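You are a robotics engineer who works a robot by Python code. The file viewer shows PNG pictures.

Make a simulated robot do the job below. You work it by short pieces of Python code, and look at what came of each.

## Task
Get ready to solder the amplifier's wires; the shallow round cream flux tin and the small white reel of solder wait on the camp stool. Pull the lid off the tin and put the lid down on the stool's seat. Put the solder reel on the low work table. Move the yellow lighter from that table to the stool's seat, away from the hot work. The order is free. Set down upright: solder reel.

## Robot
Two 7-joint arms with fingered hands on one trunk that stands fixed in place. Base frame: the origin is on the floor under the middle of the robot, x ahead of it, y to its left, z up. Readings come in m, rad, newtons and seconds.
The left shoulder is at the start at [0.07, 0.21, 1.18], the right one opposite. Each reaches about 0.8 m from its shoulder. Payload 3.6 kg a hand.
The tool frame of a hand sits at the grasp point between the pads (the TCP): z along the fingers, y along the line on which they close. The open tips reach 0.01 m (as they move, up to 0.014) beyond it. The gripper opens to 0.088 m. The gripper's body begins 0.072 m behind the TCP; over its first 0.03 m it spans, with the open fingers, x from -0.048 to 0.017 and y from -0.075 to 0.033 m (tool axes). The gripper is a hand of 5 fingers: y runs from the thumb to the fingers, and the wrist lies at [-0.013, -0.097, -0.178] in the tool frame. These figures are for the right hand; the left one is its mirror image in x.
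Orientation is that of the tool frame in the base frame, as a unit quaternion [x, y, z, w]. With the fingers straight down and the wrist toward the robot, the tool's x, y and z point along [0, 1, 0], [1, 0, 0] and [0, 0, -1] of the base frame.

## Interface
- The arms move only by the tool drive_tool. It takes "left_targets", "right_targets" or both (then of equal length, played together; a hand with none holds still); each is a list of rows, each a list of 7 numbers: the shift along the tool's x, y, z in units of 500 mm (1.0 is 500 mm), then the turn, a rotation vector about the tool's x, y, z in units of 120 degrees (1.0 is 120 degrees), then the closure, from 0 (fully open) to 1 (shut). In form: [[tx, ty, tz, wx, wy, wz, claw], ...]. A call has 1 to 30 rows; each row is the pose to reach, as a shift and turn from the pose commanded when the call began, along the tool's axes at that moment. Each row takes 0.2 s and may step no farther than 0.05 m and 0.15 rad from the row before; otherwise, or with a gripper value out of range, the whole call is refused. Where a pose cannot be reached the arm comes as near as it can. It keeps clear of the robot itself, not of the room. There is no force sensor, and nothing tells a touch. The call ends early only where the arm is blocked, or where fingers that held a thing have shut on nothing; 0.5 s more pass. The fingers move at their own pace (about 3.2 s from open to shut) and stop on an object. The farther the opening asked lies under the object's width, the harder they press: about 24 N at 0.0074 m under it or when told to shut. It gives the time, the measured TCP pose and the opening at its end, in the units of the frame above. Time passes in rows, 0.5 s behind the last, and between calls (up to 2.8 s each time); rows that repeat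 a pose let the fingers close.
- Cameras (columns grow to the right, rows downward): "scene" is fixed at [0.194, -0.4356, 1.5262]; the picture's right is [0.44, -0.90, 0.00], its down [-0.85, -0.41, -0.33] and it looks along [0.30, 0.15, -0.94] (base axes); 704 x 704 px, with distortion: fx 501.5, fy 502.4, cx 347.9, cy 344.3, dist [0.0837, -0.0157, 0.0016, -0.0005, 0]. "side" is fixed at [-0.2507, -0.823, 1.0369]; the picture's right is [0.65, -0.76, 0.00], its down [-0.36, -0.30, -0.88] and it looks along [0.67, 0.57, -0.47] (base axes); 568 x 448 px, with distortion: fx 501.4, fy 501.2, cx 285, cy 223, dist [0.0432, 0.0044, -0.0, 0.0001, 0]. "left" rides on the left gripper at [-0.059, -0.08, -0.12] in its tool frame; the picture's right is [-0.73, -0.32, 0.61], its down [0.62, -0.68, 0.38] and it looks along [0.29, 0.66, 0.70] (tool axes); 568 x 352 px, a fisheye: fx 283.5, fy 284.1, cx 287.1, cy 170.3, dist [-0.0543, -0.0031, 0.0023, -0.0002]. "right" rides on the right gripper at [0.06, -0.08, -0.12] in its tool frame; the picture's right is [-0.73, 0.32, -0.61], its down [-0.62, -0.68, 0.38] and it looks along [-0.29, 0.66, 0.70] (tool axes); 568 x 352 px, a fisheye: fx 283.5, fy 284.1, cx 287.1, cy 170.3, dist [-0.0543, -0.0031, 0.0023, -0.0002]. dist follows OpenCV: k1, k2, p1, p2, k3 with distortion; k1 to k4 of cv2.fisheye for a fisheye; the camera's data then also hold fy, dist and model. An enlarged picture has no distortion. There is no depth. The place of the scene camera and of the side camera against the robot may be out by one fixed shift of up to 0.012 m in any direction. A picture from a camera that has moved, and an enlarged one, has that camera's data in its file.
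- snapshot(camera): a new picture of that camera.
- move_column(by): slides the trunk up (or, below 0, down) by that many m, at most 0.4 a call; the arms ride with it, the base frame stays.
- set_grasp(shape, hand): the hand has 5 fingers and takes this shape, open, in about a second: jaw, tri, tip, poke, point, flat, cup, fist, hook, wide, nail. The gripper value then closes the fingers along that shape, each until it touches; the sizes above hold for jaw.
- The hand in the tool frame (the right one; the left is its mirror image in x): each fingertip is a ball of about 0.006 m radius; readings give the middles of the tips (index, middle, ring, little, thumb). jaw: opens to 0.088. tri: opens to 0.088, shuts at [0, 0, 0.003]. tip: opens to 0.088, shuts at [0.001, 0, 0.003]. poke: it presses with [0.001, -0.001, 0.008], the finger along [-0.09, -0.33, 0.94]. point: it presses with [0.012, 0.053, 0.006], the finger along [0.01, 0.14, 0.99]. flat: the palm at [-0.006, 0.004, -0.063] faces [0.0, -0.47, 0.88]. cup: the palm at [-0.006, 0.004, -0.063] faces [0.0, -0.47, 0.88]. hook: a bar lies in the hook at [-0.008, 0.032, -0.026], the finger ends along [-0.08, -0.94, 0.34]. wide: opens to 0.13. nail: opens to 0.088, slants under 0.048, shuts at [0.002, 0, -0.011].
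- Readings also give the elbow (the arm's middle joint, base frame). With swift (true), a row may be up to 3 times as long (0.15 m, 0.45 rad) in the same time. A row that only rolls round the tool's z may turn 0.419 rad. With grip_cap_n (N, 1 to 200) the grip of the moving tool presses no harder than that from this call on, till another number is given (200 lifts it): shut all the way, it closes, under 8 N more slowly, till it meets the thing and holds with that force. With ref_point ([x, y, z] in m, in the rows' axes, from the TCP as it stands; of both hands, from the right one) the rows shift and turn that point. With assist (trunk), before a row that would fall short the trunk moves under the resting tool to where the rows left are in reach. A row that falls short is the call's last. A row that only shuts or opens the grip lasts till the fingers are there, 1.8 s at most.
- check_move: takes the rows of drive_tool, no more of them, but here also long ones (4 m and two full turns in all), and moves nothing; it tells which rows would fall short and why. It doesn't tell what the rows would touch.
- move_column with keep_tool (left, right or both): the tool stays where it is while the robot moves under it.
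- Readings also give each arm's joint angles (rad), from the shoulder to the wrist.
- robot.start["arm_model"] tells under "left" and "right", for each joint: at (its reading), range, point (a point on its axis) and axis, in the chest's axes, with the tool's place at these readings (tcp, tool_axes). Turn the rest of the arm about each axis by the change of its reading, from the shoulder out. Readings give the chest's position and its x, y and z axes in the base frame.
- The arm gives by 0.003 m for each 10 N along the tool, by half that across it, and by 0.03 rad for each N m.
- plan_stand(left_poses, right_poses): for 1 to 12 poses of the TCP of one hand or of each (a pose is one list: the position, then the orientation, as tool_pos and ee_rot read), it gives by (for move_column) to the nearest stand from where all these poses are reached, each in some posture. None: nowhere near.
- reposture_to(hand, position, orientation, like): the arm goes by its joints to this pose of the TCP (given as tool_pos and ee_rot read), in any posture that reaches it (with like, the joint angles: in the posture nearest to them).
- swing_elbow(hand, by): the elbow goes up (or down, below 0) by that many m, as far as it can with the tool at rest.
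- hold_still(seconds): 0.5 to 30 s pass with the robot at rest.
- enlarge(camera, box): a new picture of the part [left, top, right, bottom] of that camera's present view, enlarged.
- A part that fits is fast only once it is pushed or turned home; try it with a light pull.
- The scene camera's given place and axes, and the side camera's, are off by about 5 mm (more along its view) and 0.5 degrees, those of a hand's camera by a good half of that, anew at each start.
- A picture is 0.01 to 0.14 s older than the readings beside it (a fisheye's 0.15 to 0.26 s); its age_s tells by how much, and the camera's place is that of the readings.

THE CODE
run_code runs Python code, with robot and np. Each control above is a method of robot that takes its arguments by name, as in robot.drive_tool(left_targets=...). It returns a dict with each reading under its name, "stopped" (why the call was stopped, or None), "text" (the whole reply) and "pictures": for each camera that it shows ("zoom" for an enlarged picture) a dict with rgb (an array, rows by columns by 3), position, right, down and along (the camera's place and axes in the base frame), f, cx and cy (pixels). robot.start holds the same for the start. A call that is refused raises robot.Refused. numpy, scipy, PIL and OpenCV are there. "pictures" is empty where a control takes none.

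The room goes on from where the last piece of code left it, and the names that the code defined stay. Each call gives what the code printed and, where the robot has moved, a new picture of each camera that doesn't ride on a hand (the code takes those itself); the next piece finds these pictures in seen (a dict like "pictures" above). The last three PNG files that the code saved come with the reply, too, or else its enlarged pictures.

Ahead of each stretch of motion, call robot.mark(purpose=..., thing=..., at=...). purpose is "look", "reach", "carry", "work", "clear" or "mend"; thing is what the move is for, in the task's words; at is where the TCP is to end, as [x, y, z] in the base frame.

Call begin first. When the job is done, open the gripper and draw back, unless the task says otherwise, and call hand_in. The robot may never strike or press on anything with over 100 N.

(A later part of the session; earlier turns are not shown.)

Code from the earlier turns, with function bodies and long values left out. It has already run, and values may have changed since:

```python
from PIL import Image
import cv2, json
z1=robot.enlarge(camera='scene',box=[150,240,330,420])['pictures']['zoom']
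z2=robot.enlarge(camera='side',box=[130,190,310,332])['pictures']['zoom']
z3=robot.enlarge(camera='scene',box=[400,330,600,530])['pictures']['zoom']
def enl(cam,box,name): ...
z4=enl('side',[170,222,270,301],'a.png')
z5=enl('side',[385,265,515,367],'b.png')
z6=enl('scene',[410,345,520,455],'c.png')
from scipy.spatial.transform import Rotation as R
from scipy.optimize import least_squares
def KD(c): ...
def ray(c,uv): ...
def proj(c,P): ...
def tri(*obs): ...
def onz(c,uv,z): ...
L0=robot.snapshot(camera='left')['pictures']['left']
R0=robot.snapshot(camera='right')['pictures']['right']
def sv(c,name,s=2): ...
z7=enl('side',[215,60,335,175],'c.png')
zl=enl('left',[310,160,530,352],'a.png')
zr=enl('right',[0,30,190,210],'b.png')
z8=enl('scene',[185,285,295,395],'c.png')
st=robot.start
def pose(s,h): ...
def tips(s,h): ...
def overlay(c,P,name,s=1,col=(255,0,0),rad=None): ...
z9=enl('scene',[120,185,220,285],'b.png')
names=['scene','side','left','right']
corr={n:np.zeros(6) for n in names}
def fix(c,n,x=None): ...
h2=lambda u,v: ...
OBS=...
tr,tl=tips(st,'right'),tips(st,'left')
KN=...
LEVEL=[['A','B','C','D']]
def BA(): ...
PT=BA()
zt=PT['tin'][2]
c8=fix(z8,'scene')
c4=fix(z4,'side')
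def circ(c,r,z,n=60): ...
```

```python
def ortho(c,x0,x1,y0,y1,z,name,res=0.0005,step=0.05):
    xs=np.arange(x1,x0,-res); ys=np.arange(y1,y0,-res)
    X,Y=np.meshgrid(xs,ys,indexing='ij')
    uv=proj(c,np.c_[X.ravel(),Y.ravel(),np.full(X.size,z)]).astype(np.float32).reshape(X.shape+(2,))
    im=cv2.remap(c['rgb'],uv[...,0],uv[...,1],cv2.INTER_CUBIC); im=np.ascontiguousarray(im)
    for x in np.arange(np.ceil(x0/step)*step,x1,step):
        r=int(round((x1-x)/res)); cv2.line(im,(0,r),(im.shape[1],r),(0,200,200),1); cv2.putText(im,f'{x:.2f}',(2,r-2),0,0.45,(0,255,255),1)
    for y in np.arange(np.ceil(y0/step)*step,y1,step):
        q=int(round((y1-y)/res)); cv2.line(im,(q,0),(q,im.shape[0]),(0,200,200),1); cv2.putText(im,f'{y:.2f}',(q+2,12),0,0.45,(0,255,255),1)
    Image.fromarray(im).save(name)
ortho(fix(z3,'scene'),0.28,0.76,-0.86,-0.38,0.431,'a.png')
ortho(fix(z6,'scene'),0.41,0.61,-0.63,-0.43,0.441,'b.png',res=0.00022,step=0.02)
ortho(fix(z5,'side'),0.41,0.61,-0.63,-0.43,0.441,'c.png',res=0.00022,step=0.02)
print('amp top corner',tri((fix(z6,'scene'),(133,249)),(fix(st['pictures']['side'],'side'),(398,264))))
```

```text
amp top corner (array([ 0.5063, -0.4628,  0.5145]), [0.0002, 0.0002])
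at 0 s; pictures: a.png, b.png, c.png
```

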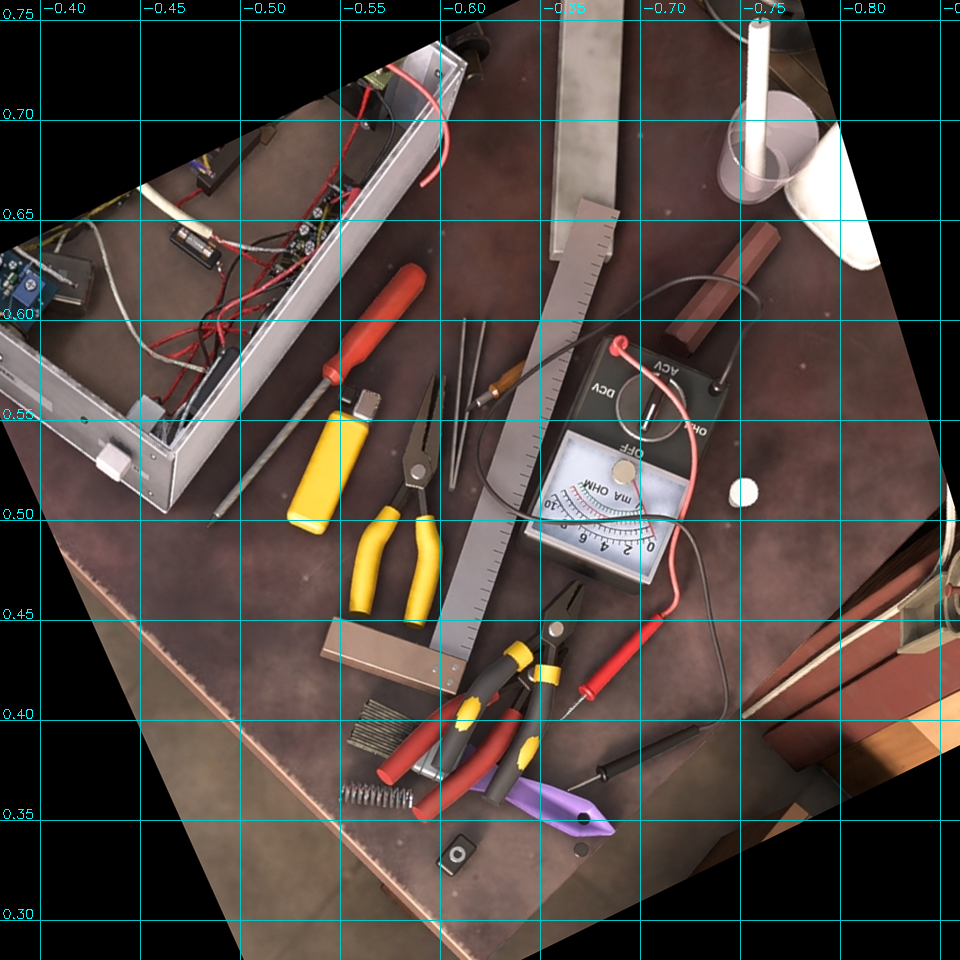

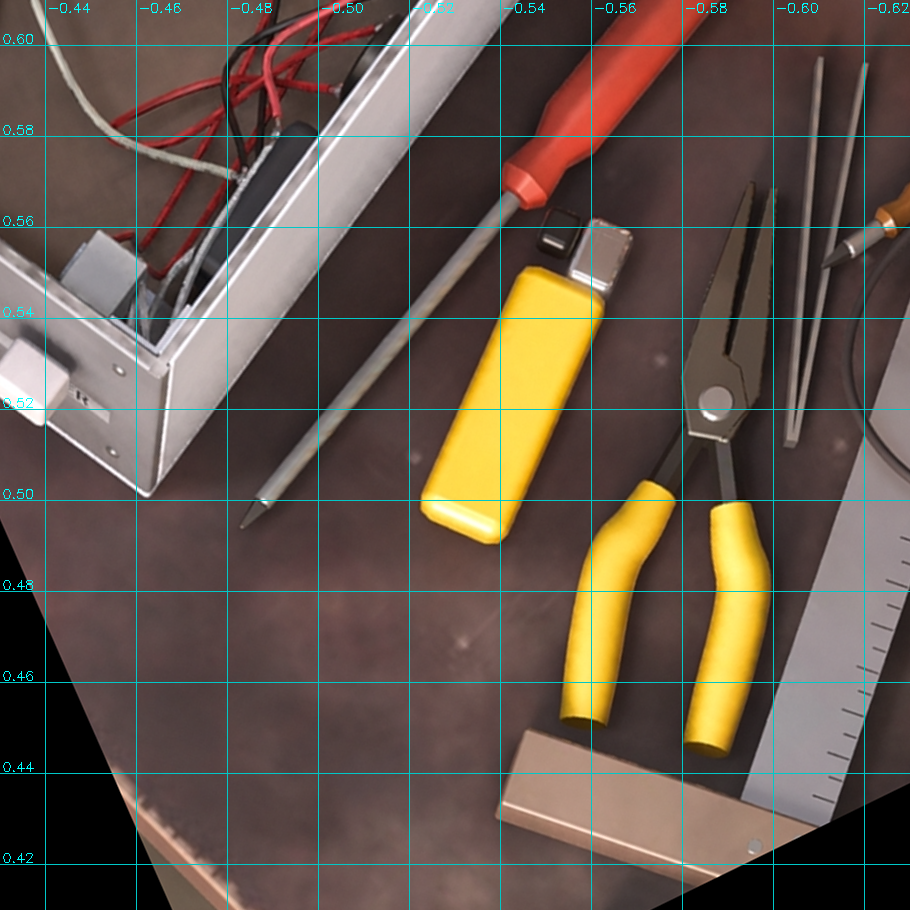

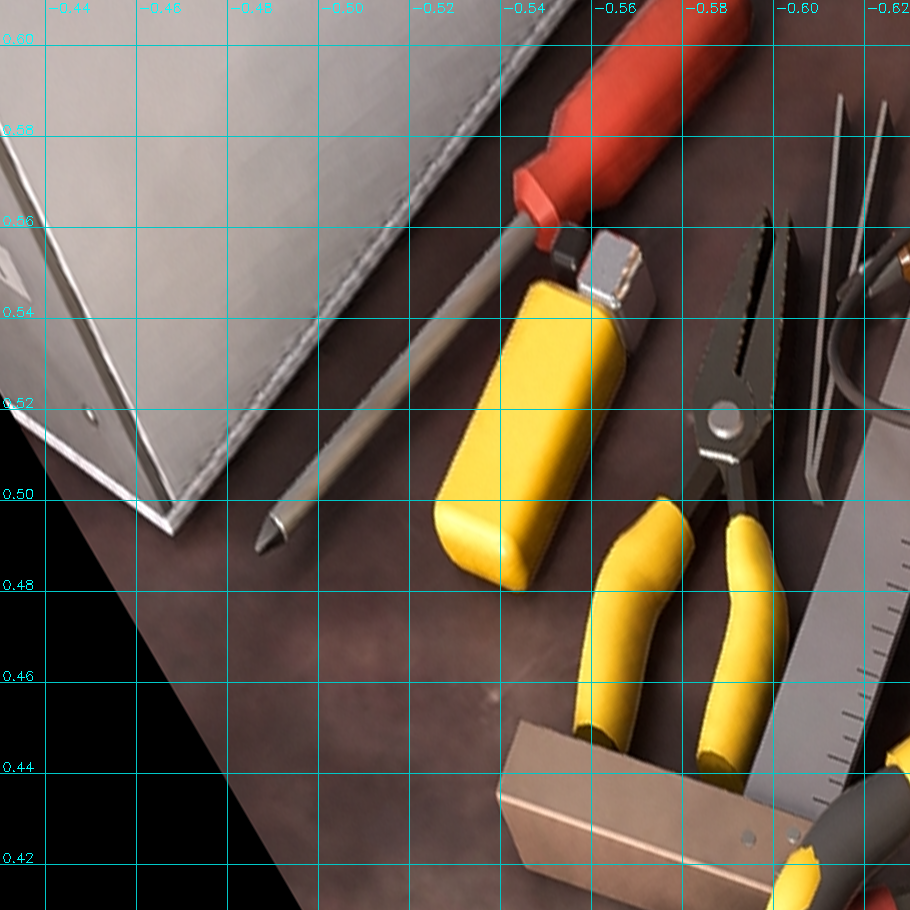

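```python
R0m=R.from_matrix(np.array([[0,1,0],[1,0,0],[0,0,-1.]]).T)
def ori(yaw,ty=0,tz=0,tx=0): return R.from_euler('z',yaw,degrees=True)*R0m*R.from_euler('y',ty,degrees=True)*R.from_euler('z',tz,degrees=True)*R.from_euler('x',tx,degrees=True)
def P7(p,r): return [float(v) for v in list(p)+list(r.as_quat())]
T=PT['tin'].copy()
a=15; u=np.array([np.cos(np.radians(a)),np.sin(np.radians(a)),0])
hold=(np.r_[T[:2],0.353]-0.022*u,ori(a+90,-63))
lid=(np.r_[T[:2],0.367],ori(a-90))
rp=[P7(*hold),P7([0.400,0.048,0.363],ori(60)),P7([0.46,-0.50,0.45],ori(20)),P7([0.518,-0.541,0.44],ori(66.5)),P7([0.40,0.03,0.355],ori(60))]
lp=[P7(*lid),P7([0.54,0.11,0.352],ori(-60))]
print(robot.plan_stand(right_poses=rp)['text'])
print(robot.plan_stand(left_poses=lp)['text'])
AM=st['arm_model']
def fk(h,q):
    m=AM[h]; Rm=R.identity(); t=np.zeros(3); pts=[]
    for i in range(7):
        p=np.array(m['point'][i]); pts.append(Rm.apply(p)+t)
        r=R.from_rotvec(np.array(m['axis'][i])*(q[i]-m['at'][i])); t=t+Rm.apply(p-r.apply(p)); Rm=Rm*r
    return Rm.apply(m['tcp'])+t,Rm*R.from_matrix(np.array(m['tool_axes']).T),np.array(pts)
def ik(h,p,r,cz,q0=None):
    m=AM[h]; rg=np.array(m['range']); q0=np.array(m['at']) if q0 is None else q0
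    def f(q):
        P,Rr,_=fk(h,q); return np.r_[(P+[0,0,cz]-p)*100,(Rr*r.inv()).as_rotvec()*30,0.3*((q-rg.mean(1))/(rg[:,1]-rg[:,0])*2)**3]
    s=least_squares(f,np.clip(q0,rg[:,0]+1e-3,rg[:,1]-1e-3),bounds=(rg[:,0],rg[:,1])); return s.x,np.linalg.norm(s.fun[:6])
for cz in (0.92,0.86,0.80):
    print(cz)
    for h,ps in (('right',rp),('left',lp)):
        for p in ps:
            q,e=ik(h,np.array(p[:3]),R.from_quat(p[3:]),cz); print(' ',h,q.round(2),round(e,2),(fk(h,q)[2][3]+[0,0,cz]).round(2))
# finger joints in the tool frame
p,r=pose(st,'right'); c7=fix(z7,'side')
for nm,uv,x in [('iDIP',(342,298),-0.001),('iPIP',(329,260),0.0),('tIP',(214,346),-0.007),('tMCP',(210,272),0.0)]:
    o,d=ray(c7,uv); o=r.inv().apply(o-p); d=r.inv().apply(d); print(nm,o+d*(x-o[0])/d[0])
```

```text
by: None
by: -0.5
0.92
  right [ 0.29  0.38 -1.04  1.   -0.27  0.4  -0.59] 0.0 [ 0.17 -0.3   0.64]
  right [ 0.45  0.27 -1.25  1.32  0.57 -0.62 -0.03] 0.0 [ 0.21 -0.27  0.65]
  right [ 0.12  0.95 -0.27  1.1   1.58 -0.73 -0.91] 0.0 [ 0.12 -0.45  0.74]
  right [ 0.85  0.75 -0.77  0.2   1.84 -1.27 -2.06] 5.93 [ 0.26 -0.4   0.78]
  right [ 0.43  0.31 -1.21  1.32  0.6  -0.6  -0.1 ] 0.0 [ 0.2  -0.28  0.65]
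  left [ 0.71  0.06 -1.23  0.74  1.38 -0.64 -1.  ] 0.0 [0.28 0.2  0.69]
  left [ 0.65  0.25 -0.94  0.67  1.44 -0.66 -1.16] 0.0 [0.27 0.26 0.69]
0.86
  right [ 0.25  0.52 -0.99  1.36 -0.69  0.22 -0.12] 0.0 [ 0.15 -0.34  0.59]
  right [ 0.57  0.37 -1.33  1.57  0.55 -0.75  0.16] 0.0 [ 0.23 -0.29  0.61]
  right [ 0.06  1.14 -0.29  1.31  1.63 -0.72 -0.72] 0.0 [ 0.1  -0.48  0.73]
  right [ 0.96  0.79 -0.89  0.2   1.89 -1.37 -2.01] 3.84 [ 0.27 -0.41  0.74]
  right [ 0.53  0.41 -1.29  1.57  0.57 -0.73  0.1 ] 0.0 [ 0.22 -0.31  0.61]
  left [ 0.78  0.22 -1.32  1.09  1.25 -0.71 -0.65] 0.0 [0.29 0.25 0.65]
  left [ 0.7   0.45 -1.11  1.06  1.35 -0.69 -0.78] 0.0 [0.26 0.32 0.65]
0.8
  right [ 0.41  0.69 -1.21  1.62 -0.72  0.02  0.11] 0.0 [ 0.18 -0.38  0.57]
  right [ 0.76  0.45 -1.47  1.76  0.59 -0.84  0.37] 0.0 [ 0.27 -0.32  0.59]
  right [-0.    1.31 -0.26  1.46  1.7  -0.72 -0.6 ] 0.0 [ 0.1  -0.5   0.71]
  right [ 1.18  0.85 -1.73  0.22  2.59 -1.41 -2.  ] 2.17 [ 0.27 -0.42  0.71]
  right [ 0.72  0.49 -1.43  1.77  0.6  -0.82  0.31] 0.0 [ 0.26 -0.33  0.59]
  left [ 0.91  0.32 -1.4   1.31  1.24 -0.76 -0.44] 0.0 [0.31 0.28 0.62]
  left [ 0.81  0.58 -1.22  1.3   1.32 -0.72 -0.54] 0.0 [0.27 0.36 0.62]
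iDIP [-0.001   0.0443 -0.0135]
iPIP [ 0.      0.0367 -0.0323]
tIP [-0.007  -0.0442 -0.0176]
tMCP [ 0.     -0.0378 -0.0455]
at 0 s; pictures: scene, side
```

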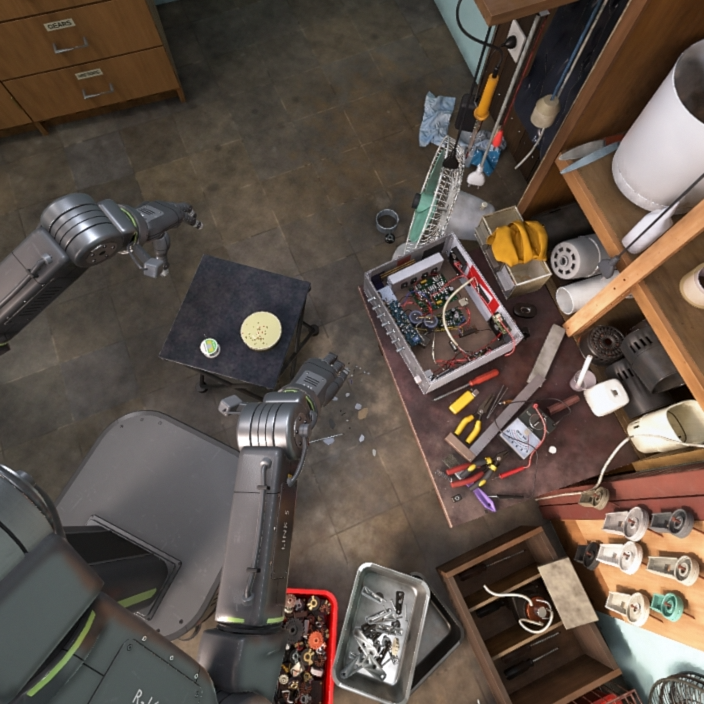

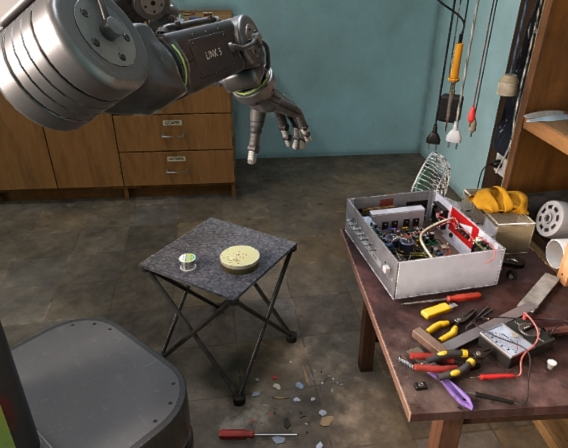

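```python
for cz in (0.86,0.80,0.74):
    for ty in (-10,-15,-20,-25,-30):
        q,e=ik('right',np.array([0.518,-0.541,0.44]),ori(66.5,ty),cz); print(cz,ty,q.round(2),round(e,2),(fk('right',q)[2][3]+[0,0,cz]).round(2))
for ty in (-15,-20,-25):
    rp[3]=P7([0.518,-0.541,0.44],ori(66.5,ty)); print(ty,robot.plan_stand(right_poses=rp)['text'])
print(robot.plan_stand(right_poses=rp[:1],left_poses=lp[:1])['text'])
```

```text
0.86 -10 [ 0.92  0.8  -0.76  0.2   1.87 -1.3  -2.14] 1.66 [ 0.26 -0.41  0.74]
0.86 -15 [ 0.89  0.8  -0.66  0.21  1.84 -1.26 -2.21] 0.65 [ 0.26 -0.42  0.74]
0.86 -20 [ 0.75  0.87 -0.64  0.42  1.92 -1.17 -2.2 ] 0.02 [ 0.23 -0.43  0.72]
0.86 -25 [ 0.58  0.92 -0.49  0.62  1.9  -1.08 -2.18] 0.01 [ 0.2  -0.44  0.71]
0.86 -30 [ 0.44  0.91 -0.32  0.74  1.85 -1.01 -2.2 ] 0.0 [ 0.18 -0.45  0.7 ]
0.8 -10 [ 1.02  0.91 -1.06  0.35  2.09 -1.34 -2.03] 0.05 [ 0.25 -0.44  0.7 ]
0.8 -15 [ 0.87  1.03 -0.95  0.63  2.1  -1.2  -1.98] 0.01 [ 0.22 -0.46  0.7 ]
0.8 -20 [ 0.7   1.08 -0.76  0.78  2.04 -1.11 -1.97] 0.01 [ 0.19 -0.47  0.69]
0.8 -25 [ 0.53  1.09 -0.55  0.9   1.98 -1.04 -1.98] 0.0 [ 0.17 -0.47  0.68]
0.8 -30 [ 0.38  1.07 -0.35  0.99  1.91 -0.99 -2.01] 0.0 [ 0.15 -0.47  0.67]
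0.74 -10 [-1.15  1.97  0.46  1.08  2.86 -0.93 -1.97] 3.71 [ 0.2  -0.49  0.77]
0.74 -15 [-1.15  1.93  0.48  1.11  2.86 -0.87 -2.03] 2.94 [ 0.19 -0.49  0.77]
0.74 -20 [-1.15  1.9   0.5   1.15  2.86 -0.8  -2.1 ] 2.32 [ 0.18 -0.49  0.76]
0.74 -25 [-1.15  1.85  0.52  1.2   2.86 -0.72 -2.17] 1.86 [ 0.17 -0.5   0.76]
0.74 -30 [-1.15  1.81  0.55  1.25  2.86 -0.65 -2.25] 1.61 [ 0.16 -0.5   0.75]
-15 by: None
-20 by: -0.7
-25 by: -0.7
by: -0.5
at 0 s; pictures: scene, side
```

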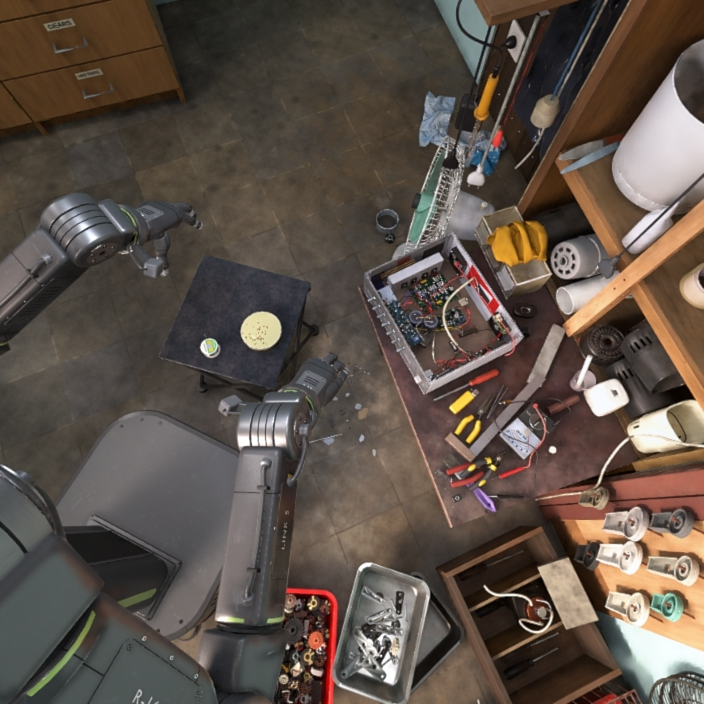

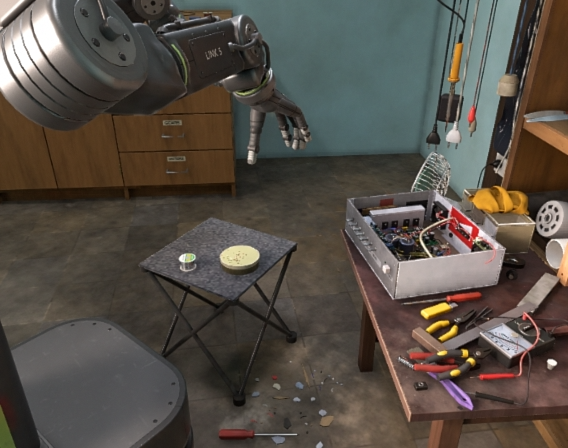

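```python
from scipy.spatial.transform import Slerp
from scipy.interpolate import PchipInterpolator
CMD={h:[*pose(st,h),0.0] for h in ('left','right')}
def row(base,p,r,g):
    p0,r0=base[0],base[1]
    return [float(v) for v in list(r0.inv().apply(np.array(p)-p0)/0.5)+list((r0.inv()*r).as_rotvec()/np.radians(120))+[min(1,max(0,g))]]
def path(base,wps):
    # wps: (p,r,g,n rows)
    ts=np.r_[0,np.cumsum([w[3] for w in wps])]
    P=np.array([base[0]]+[w[0] for w in wps],float); G=[base[2]]+[w[2] for w in wps]
    f=PchipInterpolator(ts,P); s=Slerp(ts,R.concatenate([base[1]]+[w[1] for w in wps]))
    return [(f(t),s(t),float(np.interp(t,ts,G))) for t in range(1,ts[-1]+1)]
def steps(base,pl):
    q=[base]+pl
    return round(max(np.linalg.norm(b[0]-a[0]) for a,b in zip(q,q[1:])),4),round(max((a[1].inv()*b[1]).magnitude() for a,b in zip(q,q[1:])),3)
for dz in (0.34,0.40):
    up=np.array([0,0,dz])
    seqR=[(hold[0]-0.07*u+[0,0,0.04],hold[1]),hold,(hold[0]-0.06*u+[0,0,0.06],hold[1]),([0.4,0.048,0.45],ori(70)),([0.4,0.048,0.363],ori(70)),([0.4,0.0,0.5],ori(60)),([0.42,-0.45,0.56],ori(0)),([0.46,-0.5,0.45],ori(0)),([0.46,-0.52,0.55],ori(20)),([0.518,-0.541,0.52],ori(66.5,-25)),([0.518,-0.541,0.44],ori(66.5,-25))]
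    print(dz,robot.check_move(right_targets=[row(CMD['right'],np.array(p)+up,r,0) for p,r in seqR])['text'])
    seqL=[(lid[0]+[0,0,0.06],lid[1]),lid,(lid[0]+[0,0,0.04],lid[1]),([0.54,0.11,0.352],ori(-60))]
    print(dz,robot.check_move(left_targets=[row(CMD['left'],np.array(p)+up,r,0) for p,r in seqL])['text'])
```

```text
0.34 right hand would fall short: row 4, 5, 6, 7 (row 4: the arm would meet the other arm; short by 0.056 m and 0.611 rad; another posture of the arm reaches the last pose; with assist the robot looks for a place from which the rows are in reach)
right fingertips at the last pose, as now bent (base frame): [[0.535, -0.494, 0.778], [0.547, -0.498, 0.783], [0.557, -0.503, 0.791], [0.561, -0.507, 0.811], [0.499, -0.586, 0.781]]
0.34 every row is in reach
left fingertips at the last pose, as now bent (base frame): [[0.56, 0.065, 0.69], [0.572, 0.071, 0.689], [0.585, 0.078, 0.692], [0.595, 0.086, 0.708], [0.515, 0.153, 0.691]]
0.4 right hand would fall short: row 4, 5, 6, 7 (row 4: the arm would meet the other arm; short by 0.071 m and 0.785 rad; another posture of the arm reaches the last pose; with assist the robot looks for a place from which the rows are in reach)
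right fingertips at the last pose, as now bent (base frame): [[0.535, -0.494, 0.838], [0.547, -0.498, 0.843], [0.557, -0.503, 0.851], [0.561, -0.506, 0.871], [0.499, -0.586, 0.841]]
0.4 every row is in reach
left fingertips at the last pose, as now bent (base frame): [[0.56, 0.065, 0.75], [0.572, 0.071, 0.749], [0.585, 0.078, 0.752], [0.595, 0.086, 0.768], [0.515, 0.153, 0.751]]
at 0 s; pictures: scene, side
```

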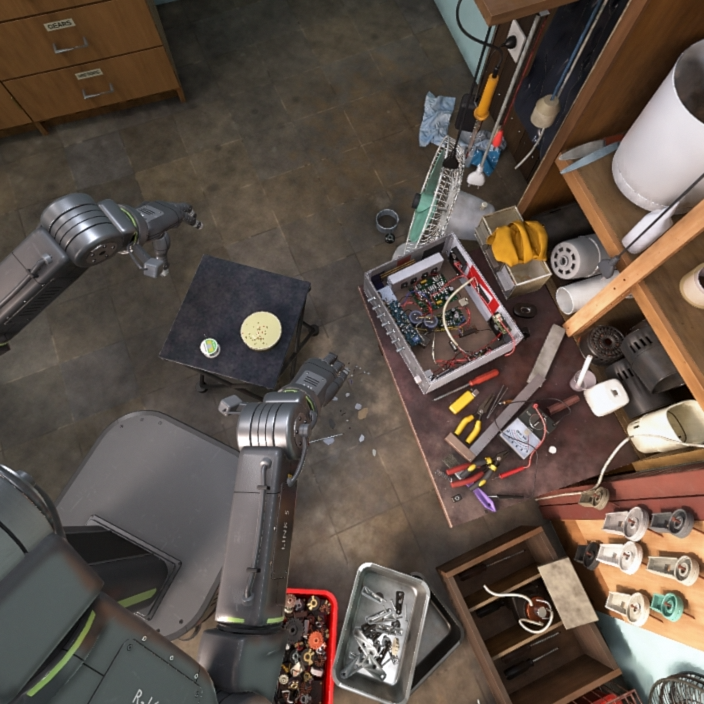

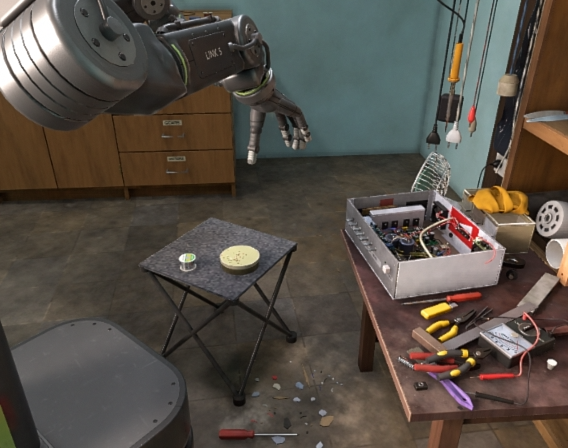

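```python
robot.mark(purpose='reach',thing='flux tin',at=[float(v) for v in hold[0]])
s=robot.set_grasp(shape='tip',hand='right')
s=robot.set_grasp(shape='wide',hand='left'); print(s['text'])
za=enl('side',[215,60,335,175],'a.png'); sv(za,'a.png')
sv(robot.snapshot(camera='left')['pictures']['left'],'b.png'); sv(robot.snapshot(camera='right')['pictures']['right'],'c.png')
```

```text
clock: 1.8
left_tool_pos: [0.4554, 0.0068, 0.7886]
left_ee_rot: [0.707, 0.707, 0.0, -0.001]
left_opening: 0.1269
left_shape: wide
left_fingertips: [[-0.005, 0.0687, -0.0098], [0.0094, 0.0679, -0.009], [0.0227, 0.0686, -0.0106], [0.037, 0.0615, -0.028], [-0.0003, -0.071, -0.0118]]
left_joint angles: [0.079, -0.105, -0.548, 1.852, -0.368, -1.407, 0.496]
left_elbow: [0.1192, 0.1654, 0.8791]
right_tool_pos: [0.3415, -0.2936, 0.7493]
right_ee_rot: [0.707, 0.708, 0.0, -0.001]
right_opening: 0.088
right_shape: tip
right_fingertips: [[0.0002, 0.0494, 0.0026], [-0.008, -0.0038, -0.0388], [-0.0208, -0.0053, -0.0459], [-0.0309, -0.007, -0.052], [0.0003, -0.0498, 0.001]]
right_joint angles: [-0.545, 0.674, -0.012, 2.208, 0.276, -0.958, 0.48]
right_elbow: [-0.0284, -0.4008, 0.959]
trunk travel left (down, up): [-0.716, 0.224]
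chest position: [0.0019, -0.0016, 1.1801]
chest axes: [[1.0, 0.0, -0.0011], [0.0, 1.0, 0.0012], [0.0011, -0.0012, 1.0]]
at 2 s; pictures: scene, side, a.png, b.png, c.png
```

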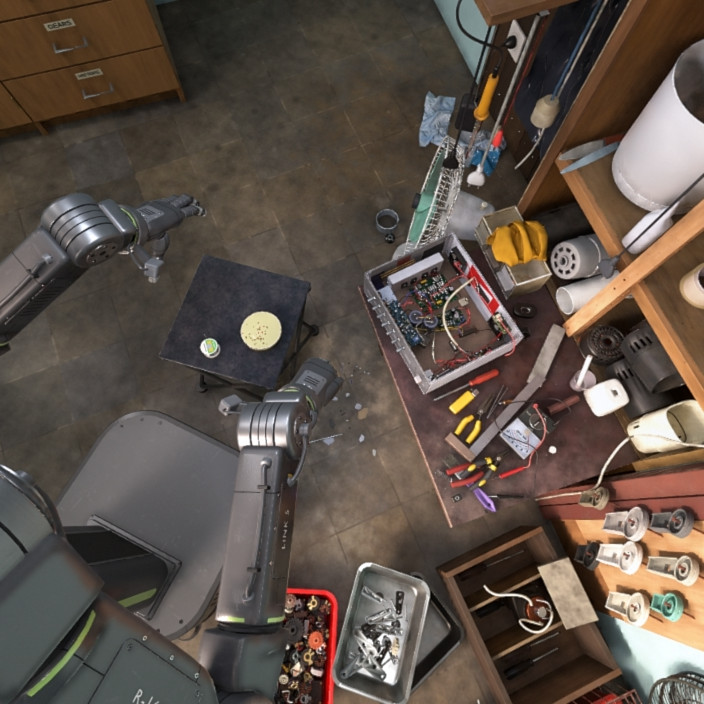

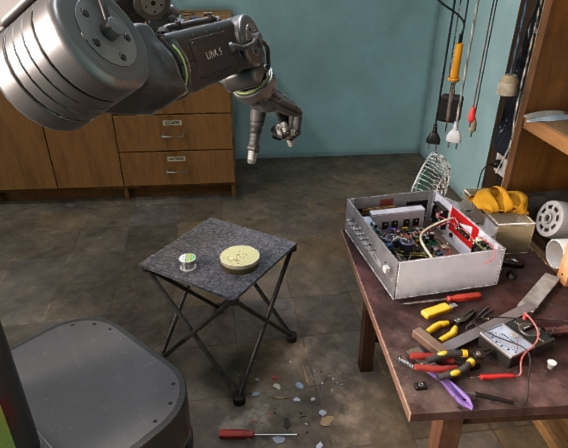

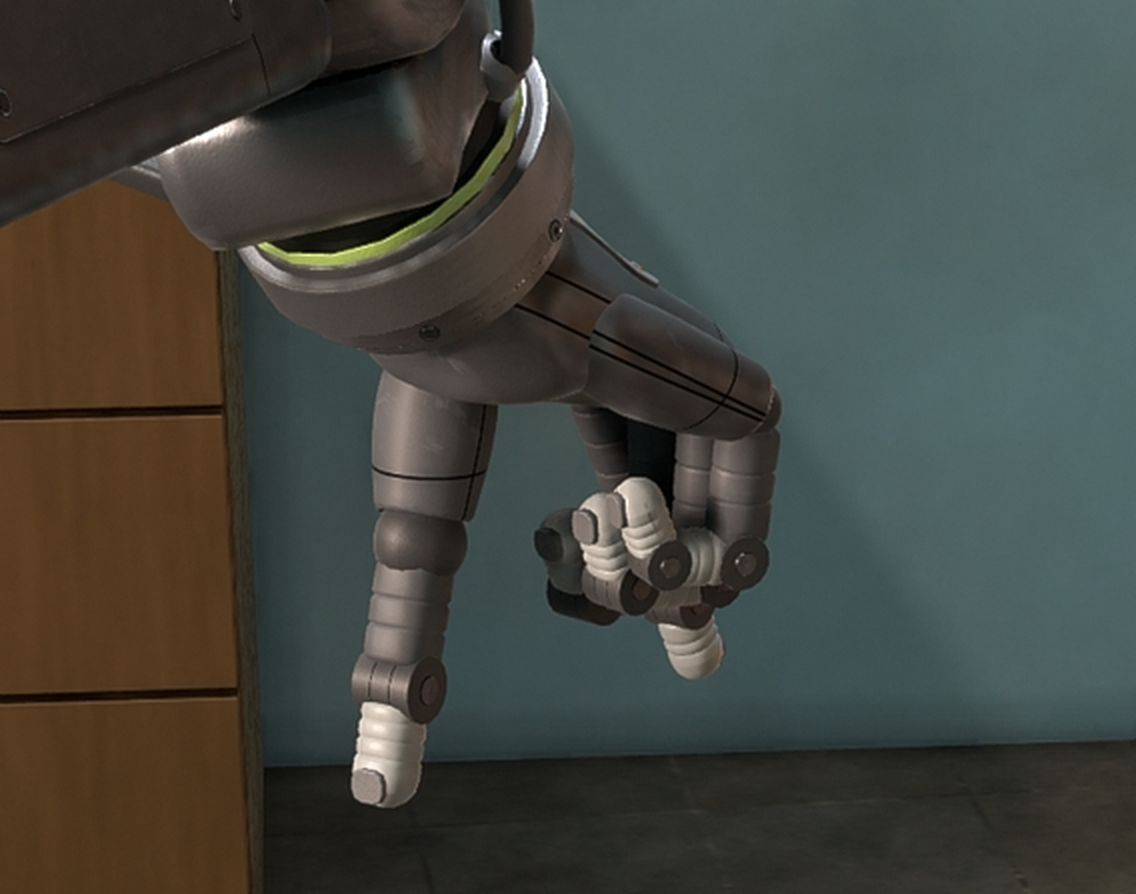

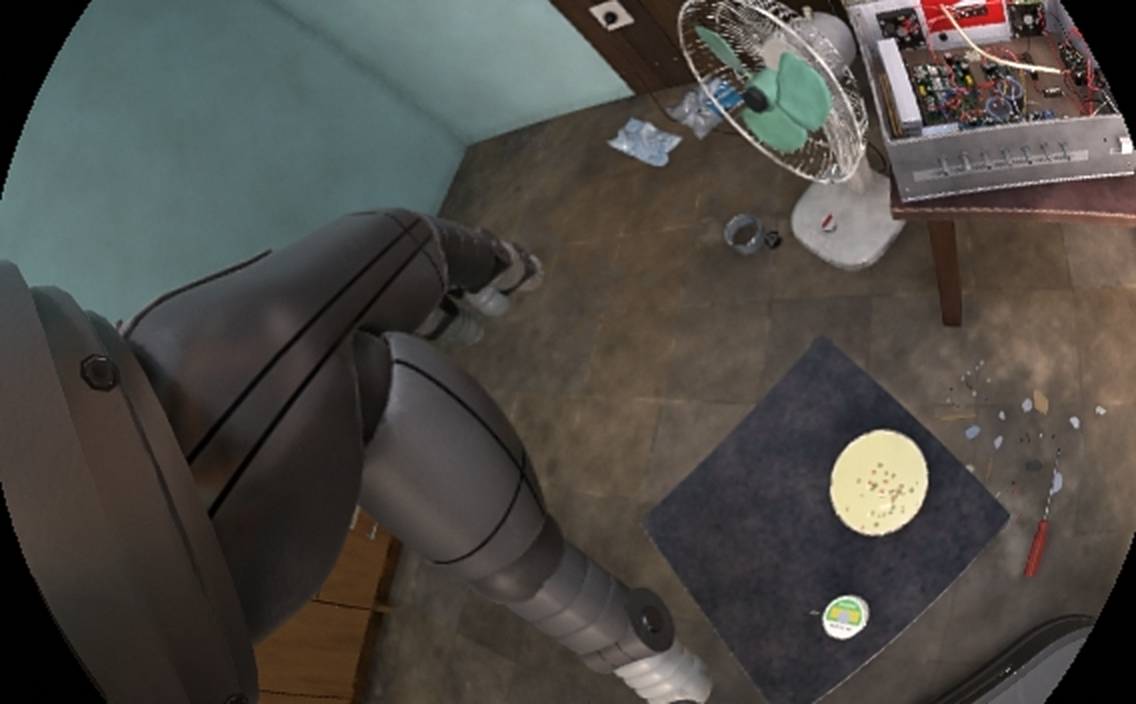

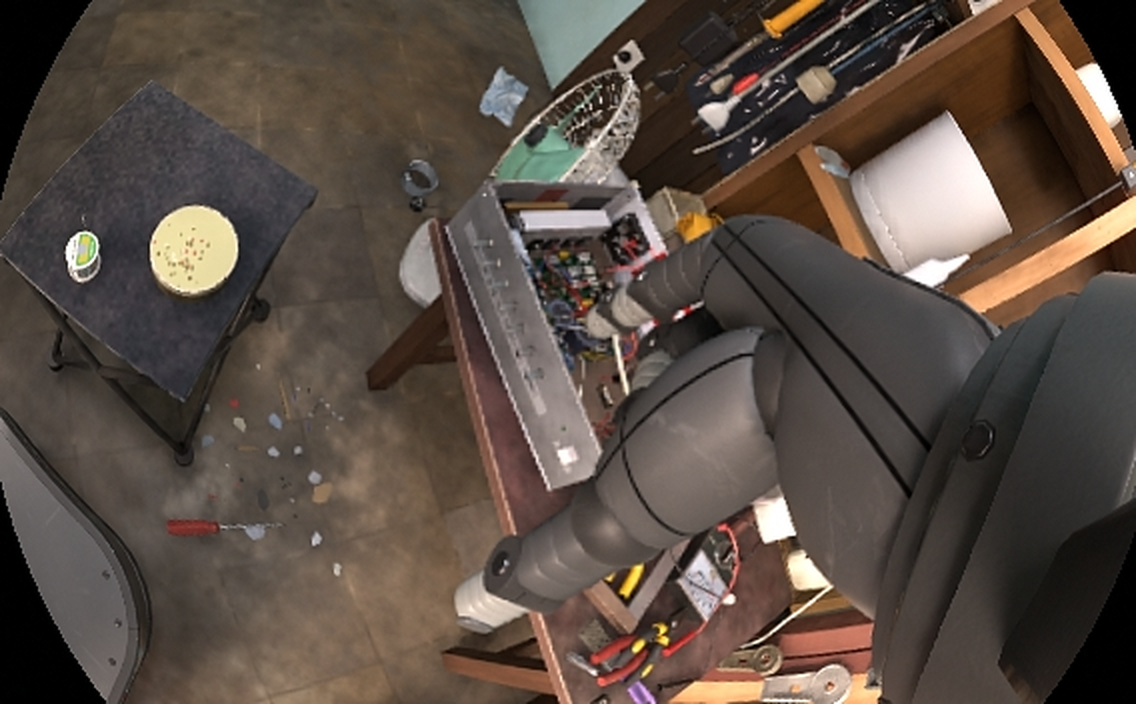

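```python
def show(s,hs=('left','right')):
    print('t',s['clock'],'stopped',s['stopped'],'chest',s['chest position'])
    for h in hs:
        p,r=pose(s,h); print(h,p,'err mm',((p-CMD[h][0])*1000).round(1),'rot err',np.degrees((r*CMD[h][1].inv()).as_rotvec()).round(2),'open',s[h+'_opening'],'q',s[h+'_joint angles'],'elbow',s[h+'_elbow'])
def go(left=None,right=None,check=False,**kw):
    args={};ends={}
    for h,w in (('left',left),('right',right)):
        if w:
            pl=path(CMD[h],w); print(h,len(pl),'rows',steps(CMD[h],pl)); args[h+'_targets']=[row(CMD[h],*x) for x in pl]; ends[h]=list(pl[-1])
    if check:
        print(robot.check_move(**args)['text']); return
    s=robot.drive_tool(**args,**kw)
    CMD.update(ends); show(s,list(ends))
    if s['stopped']: print(s['text'])
    return s
rl=ori(-45)
gl=np.r_[T[:2],0.3665]-rl.apply([0.003,0,0])
robot.mark(purpose='reach',thing='lid of the flux tin',at=[float(v) for v in gl])
s=robot.move_column(by=-0.35)
for h in CMD: CMD[h][0]=CMD[h][0]+[0,0,-0.35]
show(s)
if not s['stopped']:
    s=go(left=[(gl+[0,0,0.036],rl,0.08,8)])
    print(s['left_fingertips'])
    L1=robot.snapshot(camera='left')['pictures']['left']; R1=robot.snapshot(camera='right')['pictures']['right']
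    M=np.r_[circ(T,0.049,0.371),circ(T,0.0475,0.345),circ(PT['reel'],0.02,0.374,24)]
    overlay(fix(L1,'left'),M,'a.png',2); overlay(fix(R1,'right'),M,'b.png',2)
    zb=enl('side',[170,190,300,292],'c.png'); overlay(fix(zb,'side'),tips(s,'left'),'c.png',2,rad=0.006); s1=s
```

```text
t 6.6 stopped None chest [0.0007, -0.0007, 0.83]
left [0.4563 0.0062 0.4389] err mm [ 0.7 -1.   0.2] rot err [0. 0. 0.] open 0.1296 q [0.079, -0.105, -0.548, 1.854, -0.368, -1.41, 0.494] elbow [0.119, 0.1649, 0.5281]
right [ 0.3422 -0.2928  0.3997] err mm [1.  0.9 0.6] rot err [0. 0. 0.] open 0.088 q [-0.546, 0.674, -0.01, 2.211, 0.276, -0.96, 0.48] elbow [-0.0308, -0.4009, 0.6111]
left 8 rows (np.float64(0.009), 0.098)
t 8.7 stopped None chest [0.001, -0.0005, 0.8298]
left [ 0.4915 -0.0444  0.4038] err mm [0.6 0.2 1.3] rot err [ 0.3  -0.12 -0.08] open 0.1204 q [0.49, 0.185, -0.887, 1.525, 0.435, -1.059, 0.086] elbow [0.2293, 0.2486, 0.5693]
[[-0.0045, 0.0649, -0.0085], [0.0092, 0.0656, -0.0067], [0.0227, 0.0664, -0.01], [0.0373, 0.0618, -0.0282], [0.0002, -0.0654, -0.0083]]
at 9 s; pictures: scene, side, a.png, b.png, c.png
```

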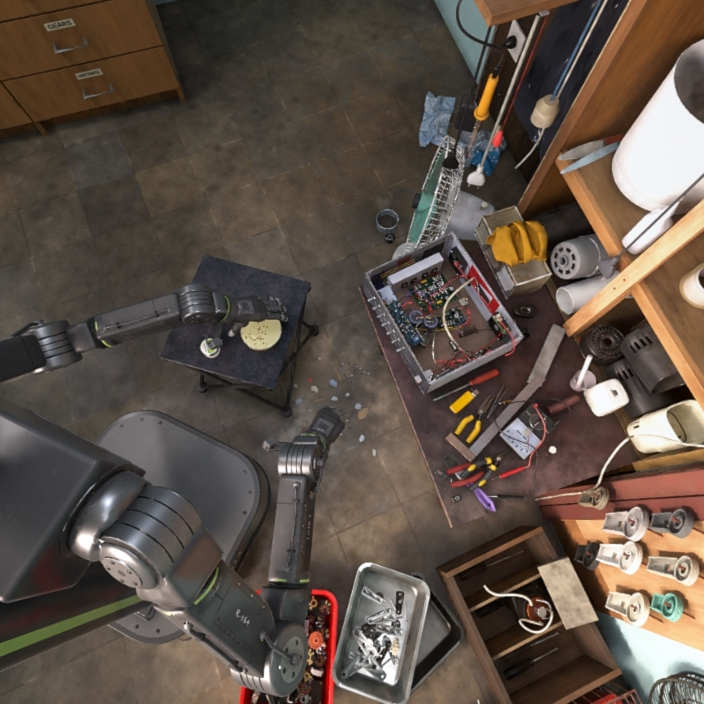

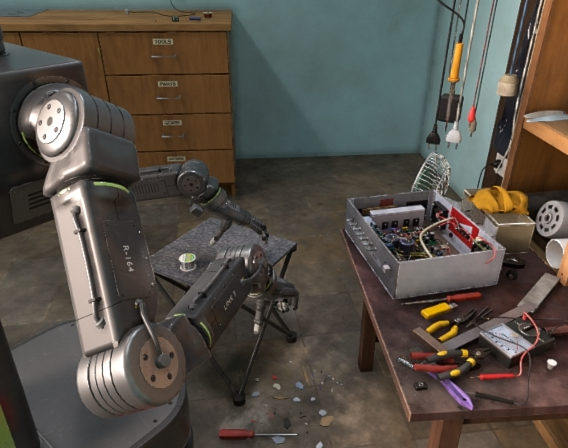

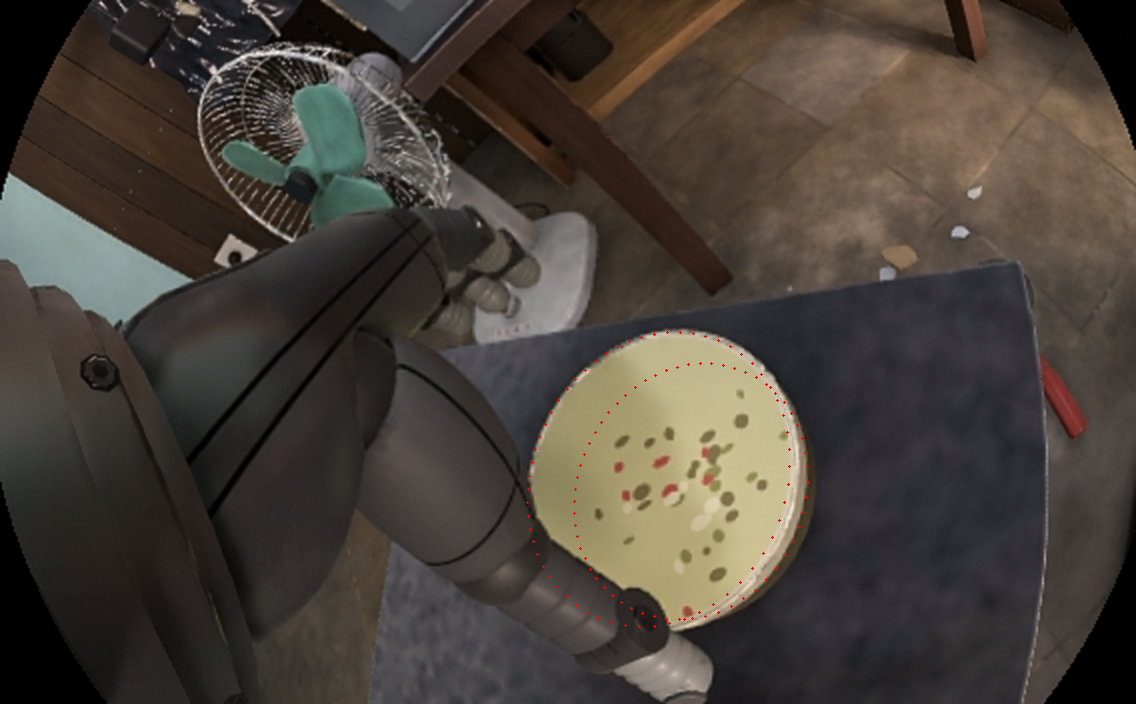

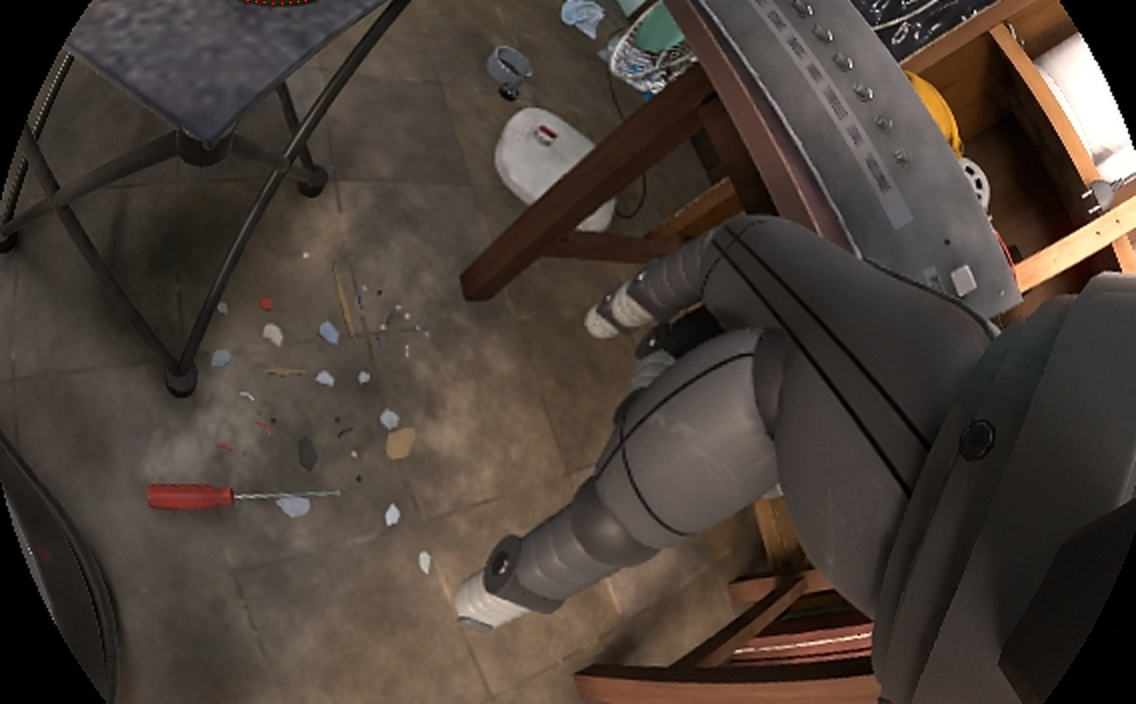

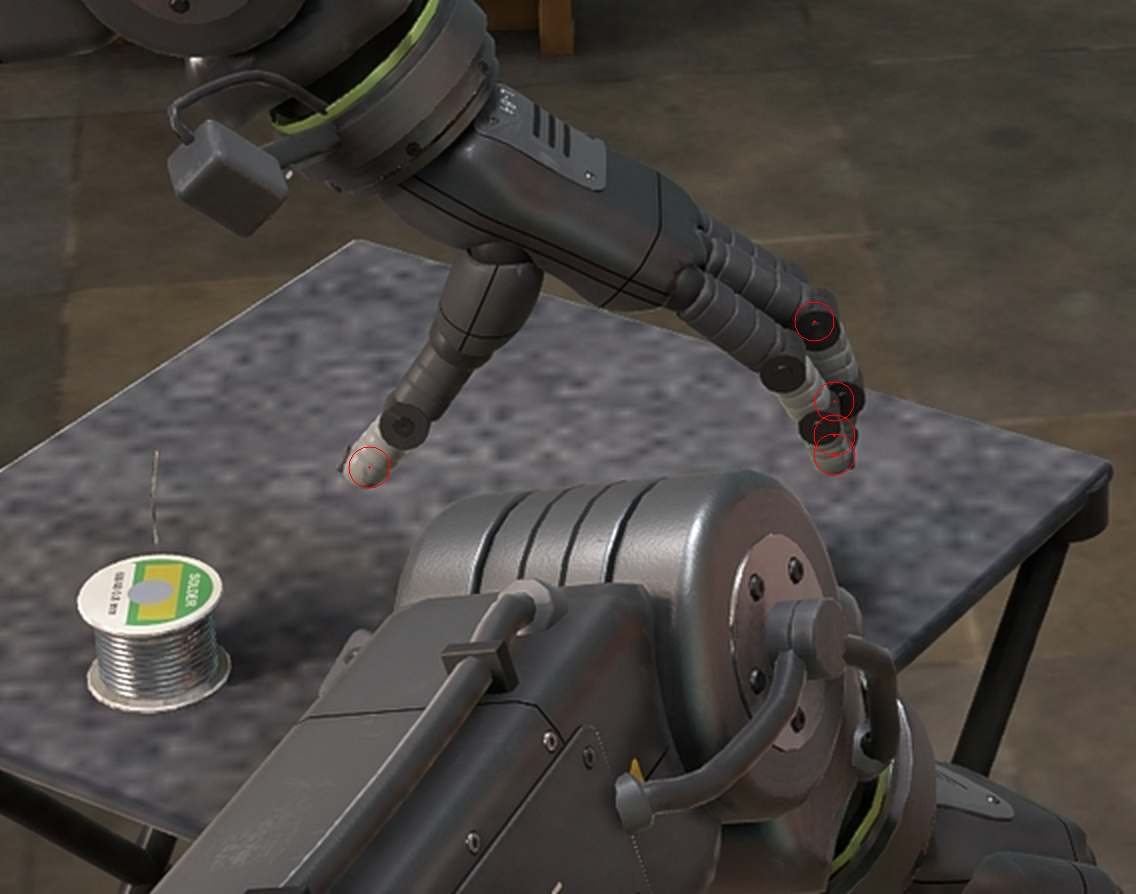

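```python
OBS['red'].append(('left',L1,h2(687,611))); OBS['red2'].append(('left',L1,h2(619,467)))
OBS['d1']=[('scene',z8,(465,242)),('side',z4,(391.5,165.5)),('left',L1,h2(598.5,514))]
OBS['d2']=[('scene',z8,(521,270)),('side',z4,(430.3,185.3)),('left',L1,h2(622,441))]
OBS['d3']=[('scene',z8,(498,371.5)),('side',z4,(386,232.3)),('left',L1,h2(741.5,420.5))]
OBS['d4']=[('scene',z8,(388,335)),('side',z4,(304.8,201.8)),('left',L1,h2(718,574))]
LEVEL.append(['red','red2','d1','d2','d3','d4'])
t1=tips(s1,'left'); KN+= [('side',zb,h2(834,454),t1[0]),('side',zb,h2(368,464),t1[4]),('left',L1,h2(522,270),t1[0])]
PT=BA()
zt=PT['d1'][2]
def fitc(pts):
    s=least_squares(lambda x:np.hypot(pts[:,0]-x[0],pts[:,1]-x[1])-x[2],[*pts[:,:2].mean(0),0.04]); return s.x,np.abs(s.fun).max()
cl=fix(L1,'left')
print(fitc(np.array([onz(cl,h2(*uv),zt) for uv in [(528,480),(560,397),(610,350),(675,329),(740,348),(785,405),(797,470),(780,550),(735,605),(685,627)]])))
c8=fix(z8,'scene'); print(fitc(np.array([onz(c8,uv,zt) for uv in [(354,295),(613,282),(490,169),(475,409)]])))
```

```text
A [0.6223 0.207  0.3423] [2.2, 1.5, 3.2, 0.9]
B [ 0.6713 -0.0825  0.3422] [1.3, 1.0, 1.7, 0.8]
C [ 0.3798 -0.1333  0.3422] [2.2, 0.5, 2.0, 1.6]
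D [0.3307 0.1569 0.3423] [0.7, 0.6, 0.2, 0.6]
tin [ 0.4936 -0.0417  0.3699] [0.2, 0.4, 0.6, 1.1]
red [ 0.4661 -0.0055  0.3707] [0.3, 0.1, 0.2]
red2 [ 0.5044 -0.043   0.3707] [0.0, 0.2, 0.1]
reel [0.4006 0.0485 0.3738] [0.5, 0.4, 0.9, 0.6]
amp [ 0.5042 -0.4628  0.4318] [0.4, 0.1, 0.3]
sd [ 0.4959 -0.4835  0.4351] [0.1, 0.1]
piv [ 0.5232 -0.5882  0.4367] [0.1, 0.1]
tw [ 0.6005 -0.6121  0.4322] [0.2, 0.2]
sq [ 0.4489 -0.546   0.4428] [0.0, 0.0]
d1 [ 0.5069 -0.0263  0.3708] [0.2, 0.1, 0.2]
d2 [ 0.5061 -0.0515  0.3708] [0.2, 0.1, 0.2]
d3 [ 0.4659 -0.0637  0.3708] [0.3, 0.1, 0.4]
d4 [ 0.4605 -0.0186  0.3707] [0.2, 0.2, 0.4]
[('side', 0.3), ('side', 0.1), ('side', 0.1), ('scene', 0.1), ('scene', 0.3), ('left', 2.1), ('right', 0.4), ('side', 0.3), ('side', 0.6), ('left', 1.2)]
scene [-0.0058 -0.0046  0.0035 -0.0047 -0.0024  0.001 ]
side [-0.0009 -0.0048  0.0017 -0.0061  0.0001  0.0048]
left [-0.0014  0.0015  0.0028 -0.0025 -0.001  -0.0012]
right [-0.0009  0.0037  0.001  -0.0018  0.005  -0.0016]
(array([ 0.4936, -0.0413,  0.0505]), np.float64(0.0008307595076412141))
(array([ 0.4935, -0.0419,  0.0493]), np.float64(0.0002157607875270251))
at 9 s; pictures: none, as the robot has not moved
```

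```python
T=np.array([0.4935,-0.0416,0.371])
gl=np.r_[T[:2],0.365]-rl.apply([0.004,0,0])-[0.0005,0,0]
robot.mark(purpose='reach',thing='lid of the flux tin',at=[float(v) for v in gl])
s=go(left=[(gl,rl,0.12,5),(gl,rl,0.36,3)],grip_cap_n=20)
print(s['left_fingertips']); print(tips(s,'left'))
L2=robot.snapshot(camera='left')['pictures']['left']
M=np.r_[circ(T,0.0495,0.371),circ(T,0.048,0.345)]
overlay(fix(L2,'left'),M,'a.png',2)
zc=enl('scene',[205,275,315,385],'b.png')
```

```text
left 8 rows (np.float64(0.0117), 0.0)
t 12.2 stopped None chest [0.0009, -0.0005, 0.8299]
left [ 0.4903 -0.0443  0.366 ] err mm [0.1 0.1 1. ] rot err [ 0.26 -0.02  0.03] open 0.0949 q [0.463, 0.166, -0.902, 1.414, 0.421, -0.949, 0.056] elbow [0.2239, 0.2392, 0.5659]
[[-0.0052, 0.0515, -0.0003], [0.0102, 0.0519, 0.0019], [0.0228, 0.0506, -0.0002], [0.0357, 0.0463, -0.0146], [-0.0019, -0.0513, 0.0005]]
[[ 0.5231 -0.0844  0.3661]
 [ 0.5342 -0.0738  0.364 ]
 [ 0.5422 -0.0639  0.3661]
 [ 0.5483 -0.0518  0.3806]
 [ 0.4527 -0.0094  0.3656]]
at 12 s; pictures: scene, side, a.png, b.png
```

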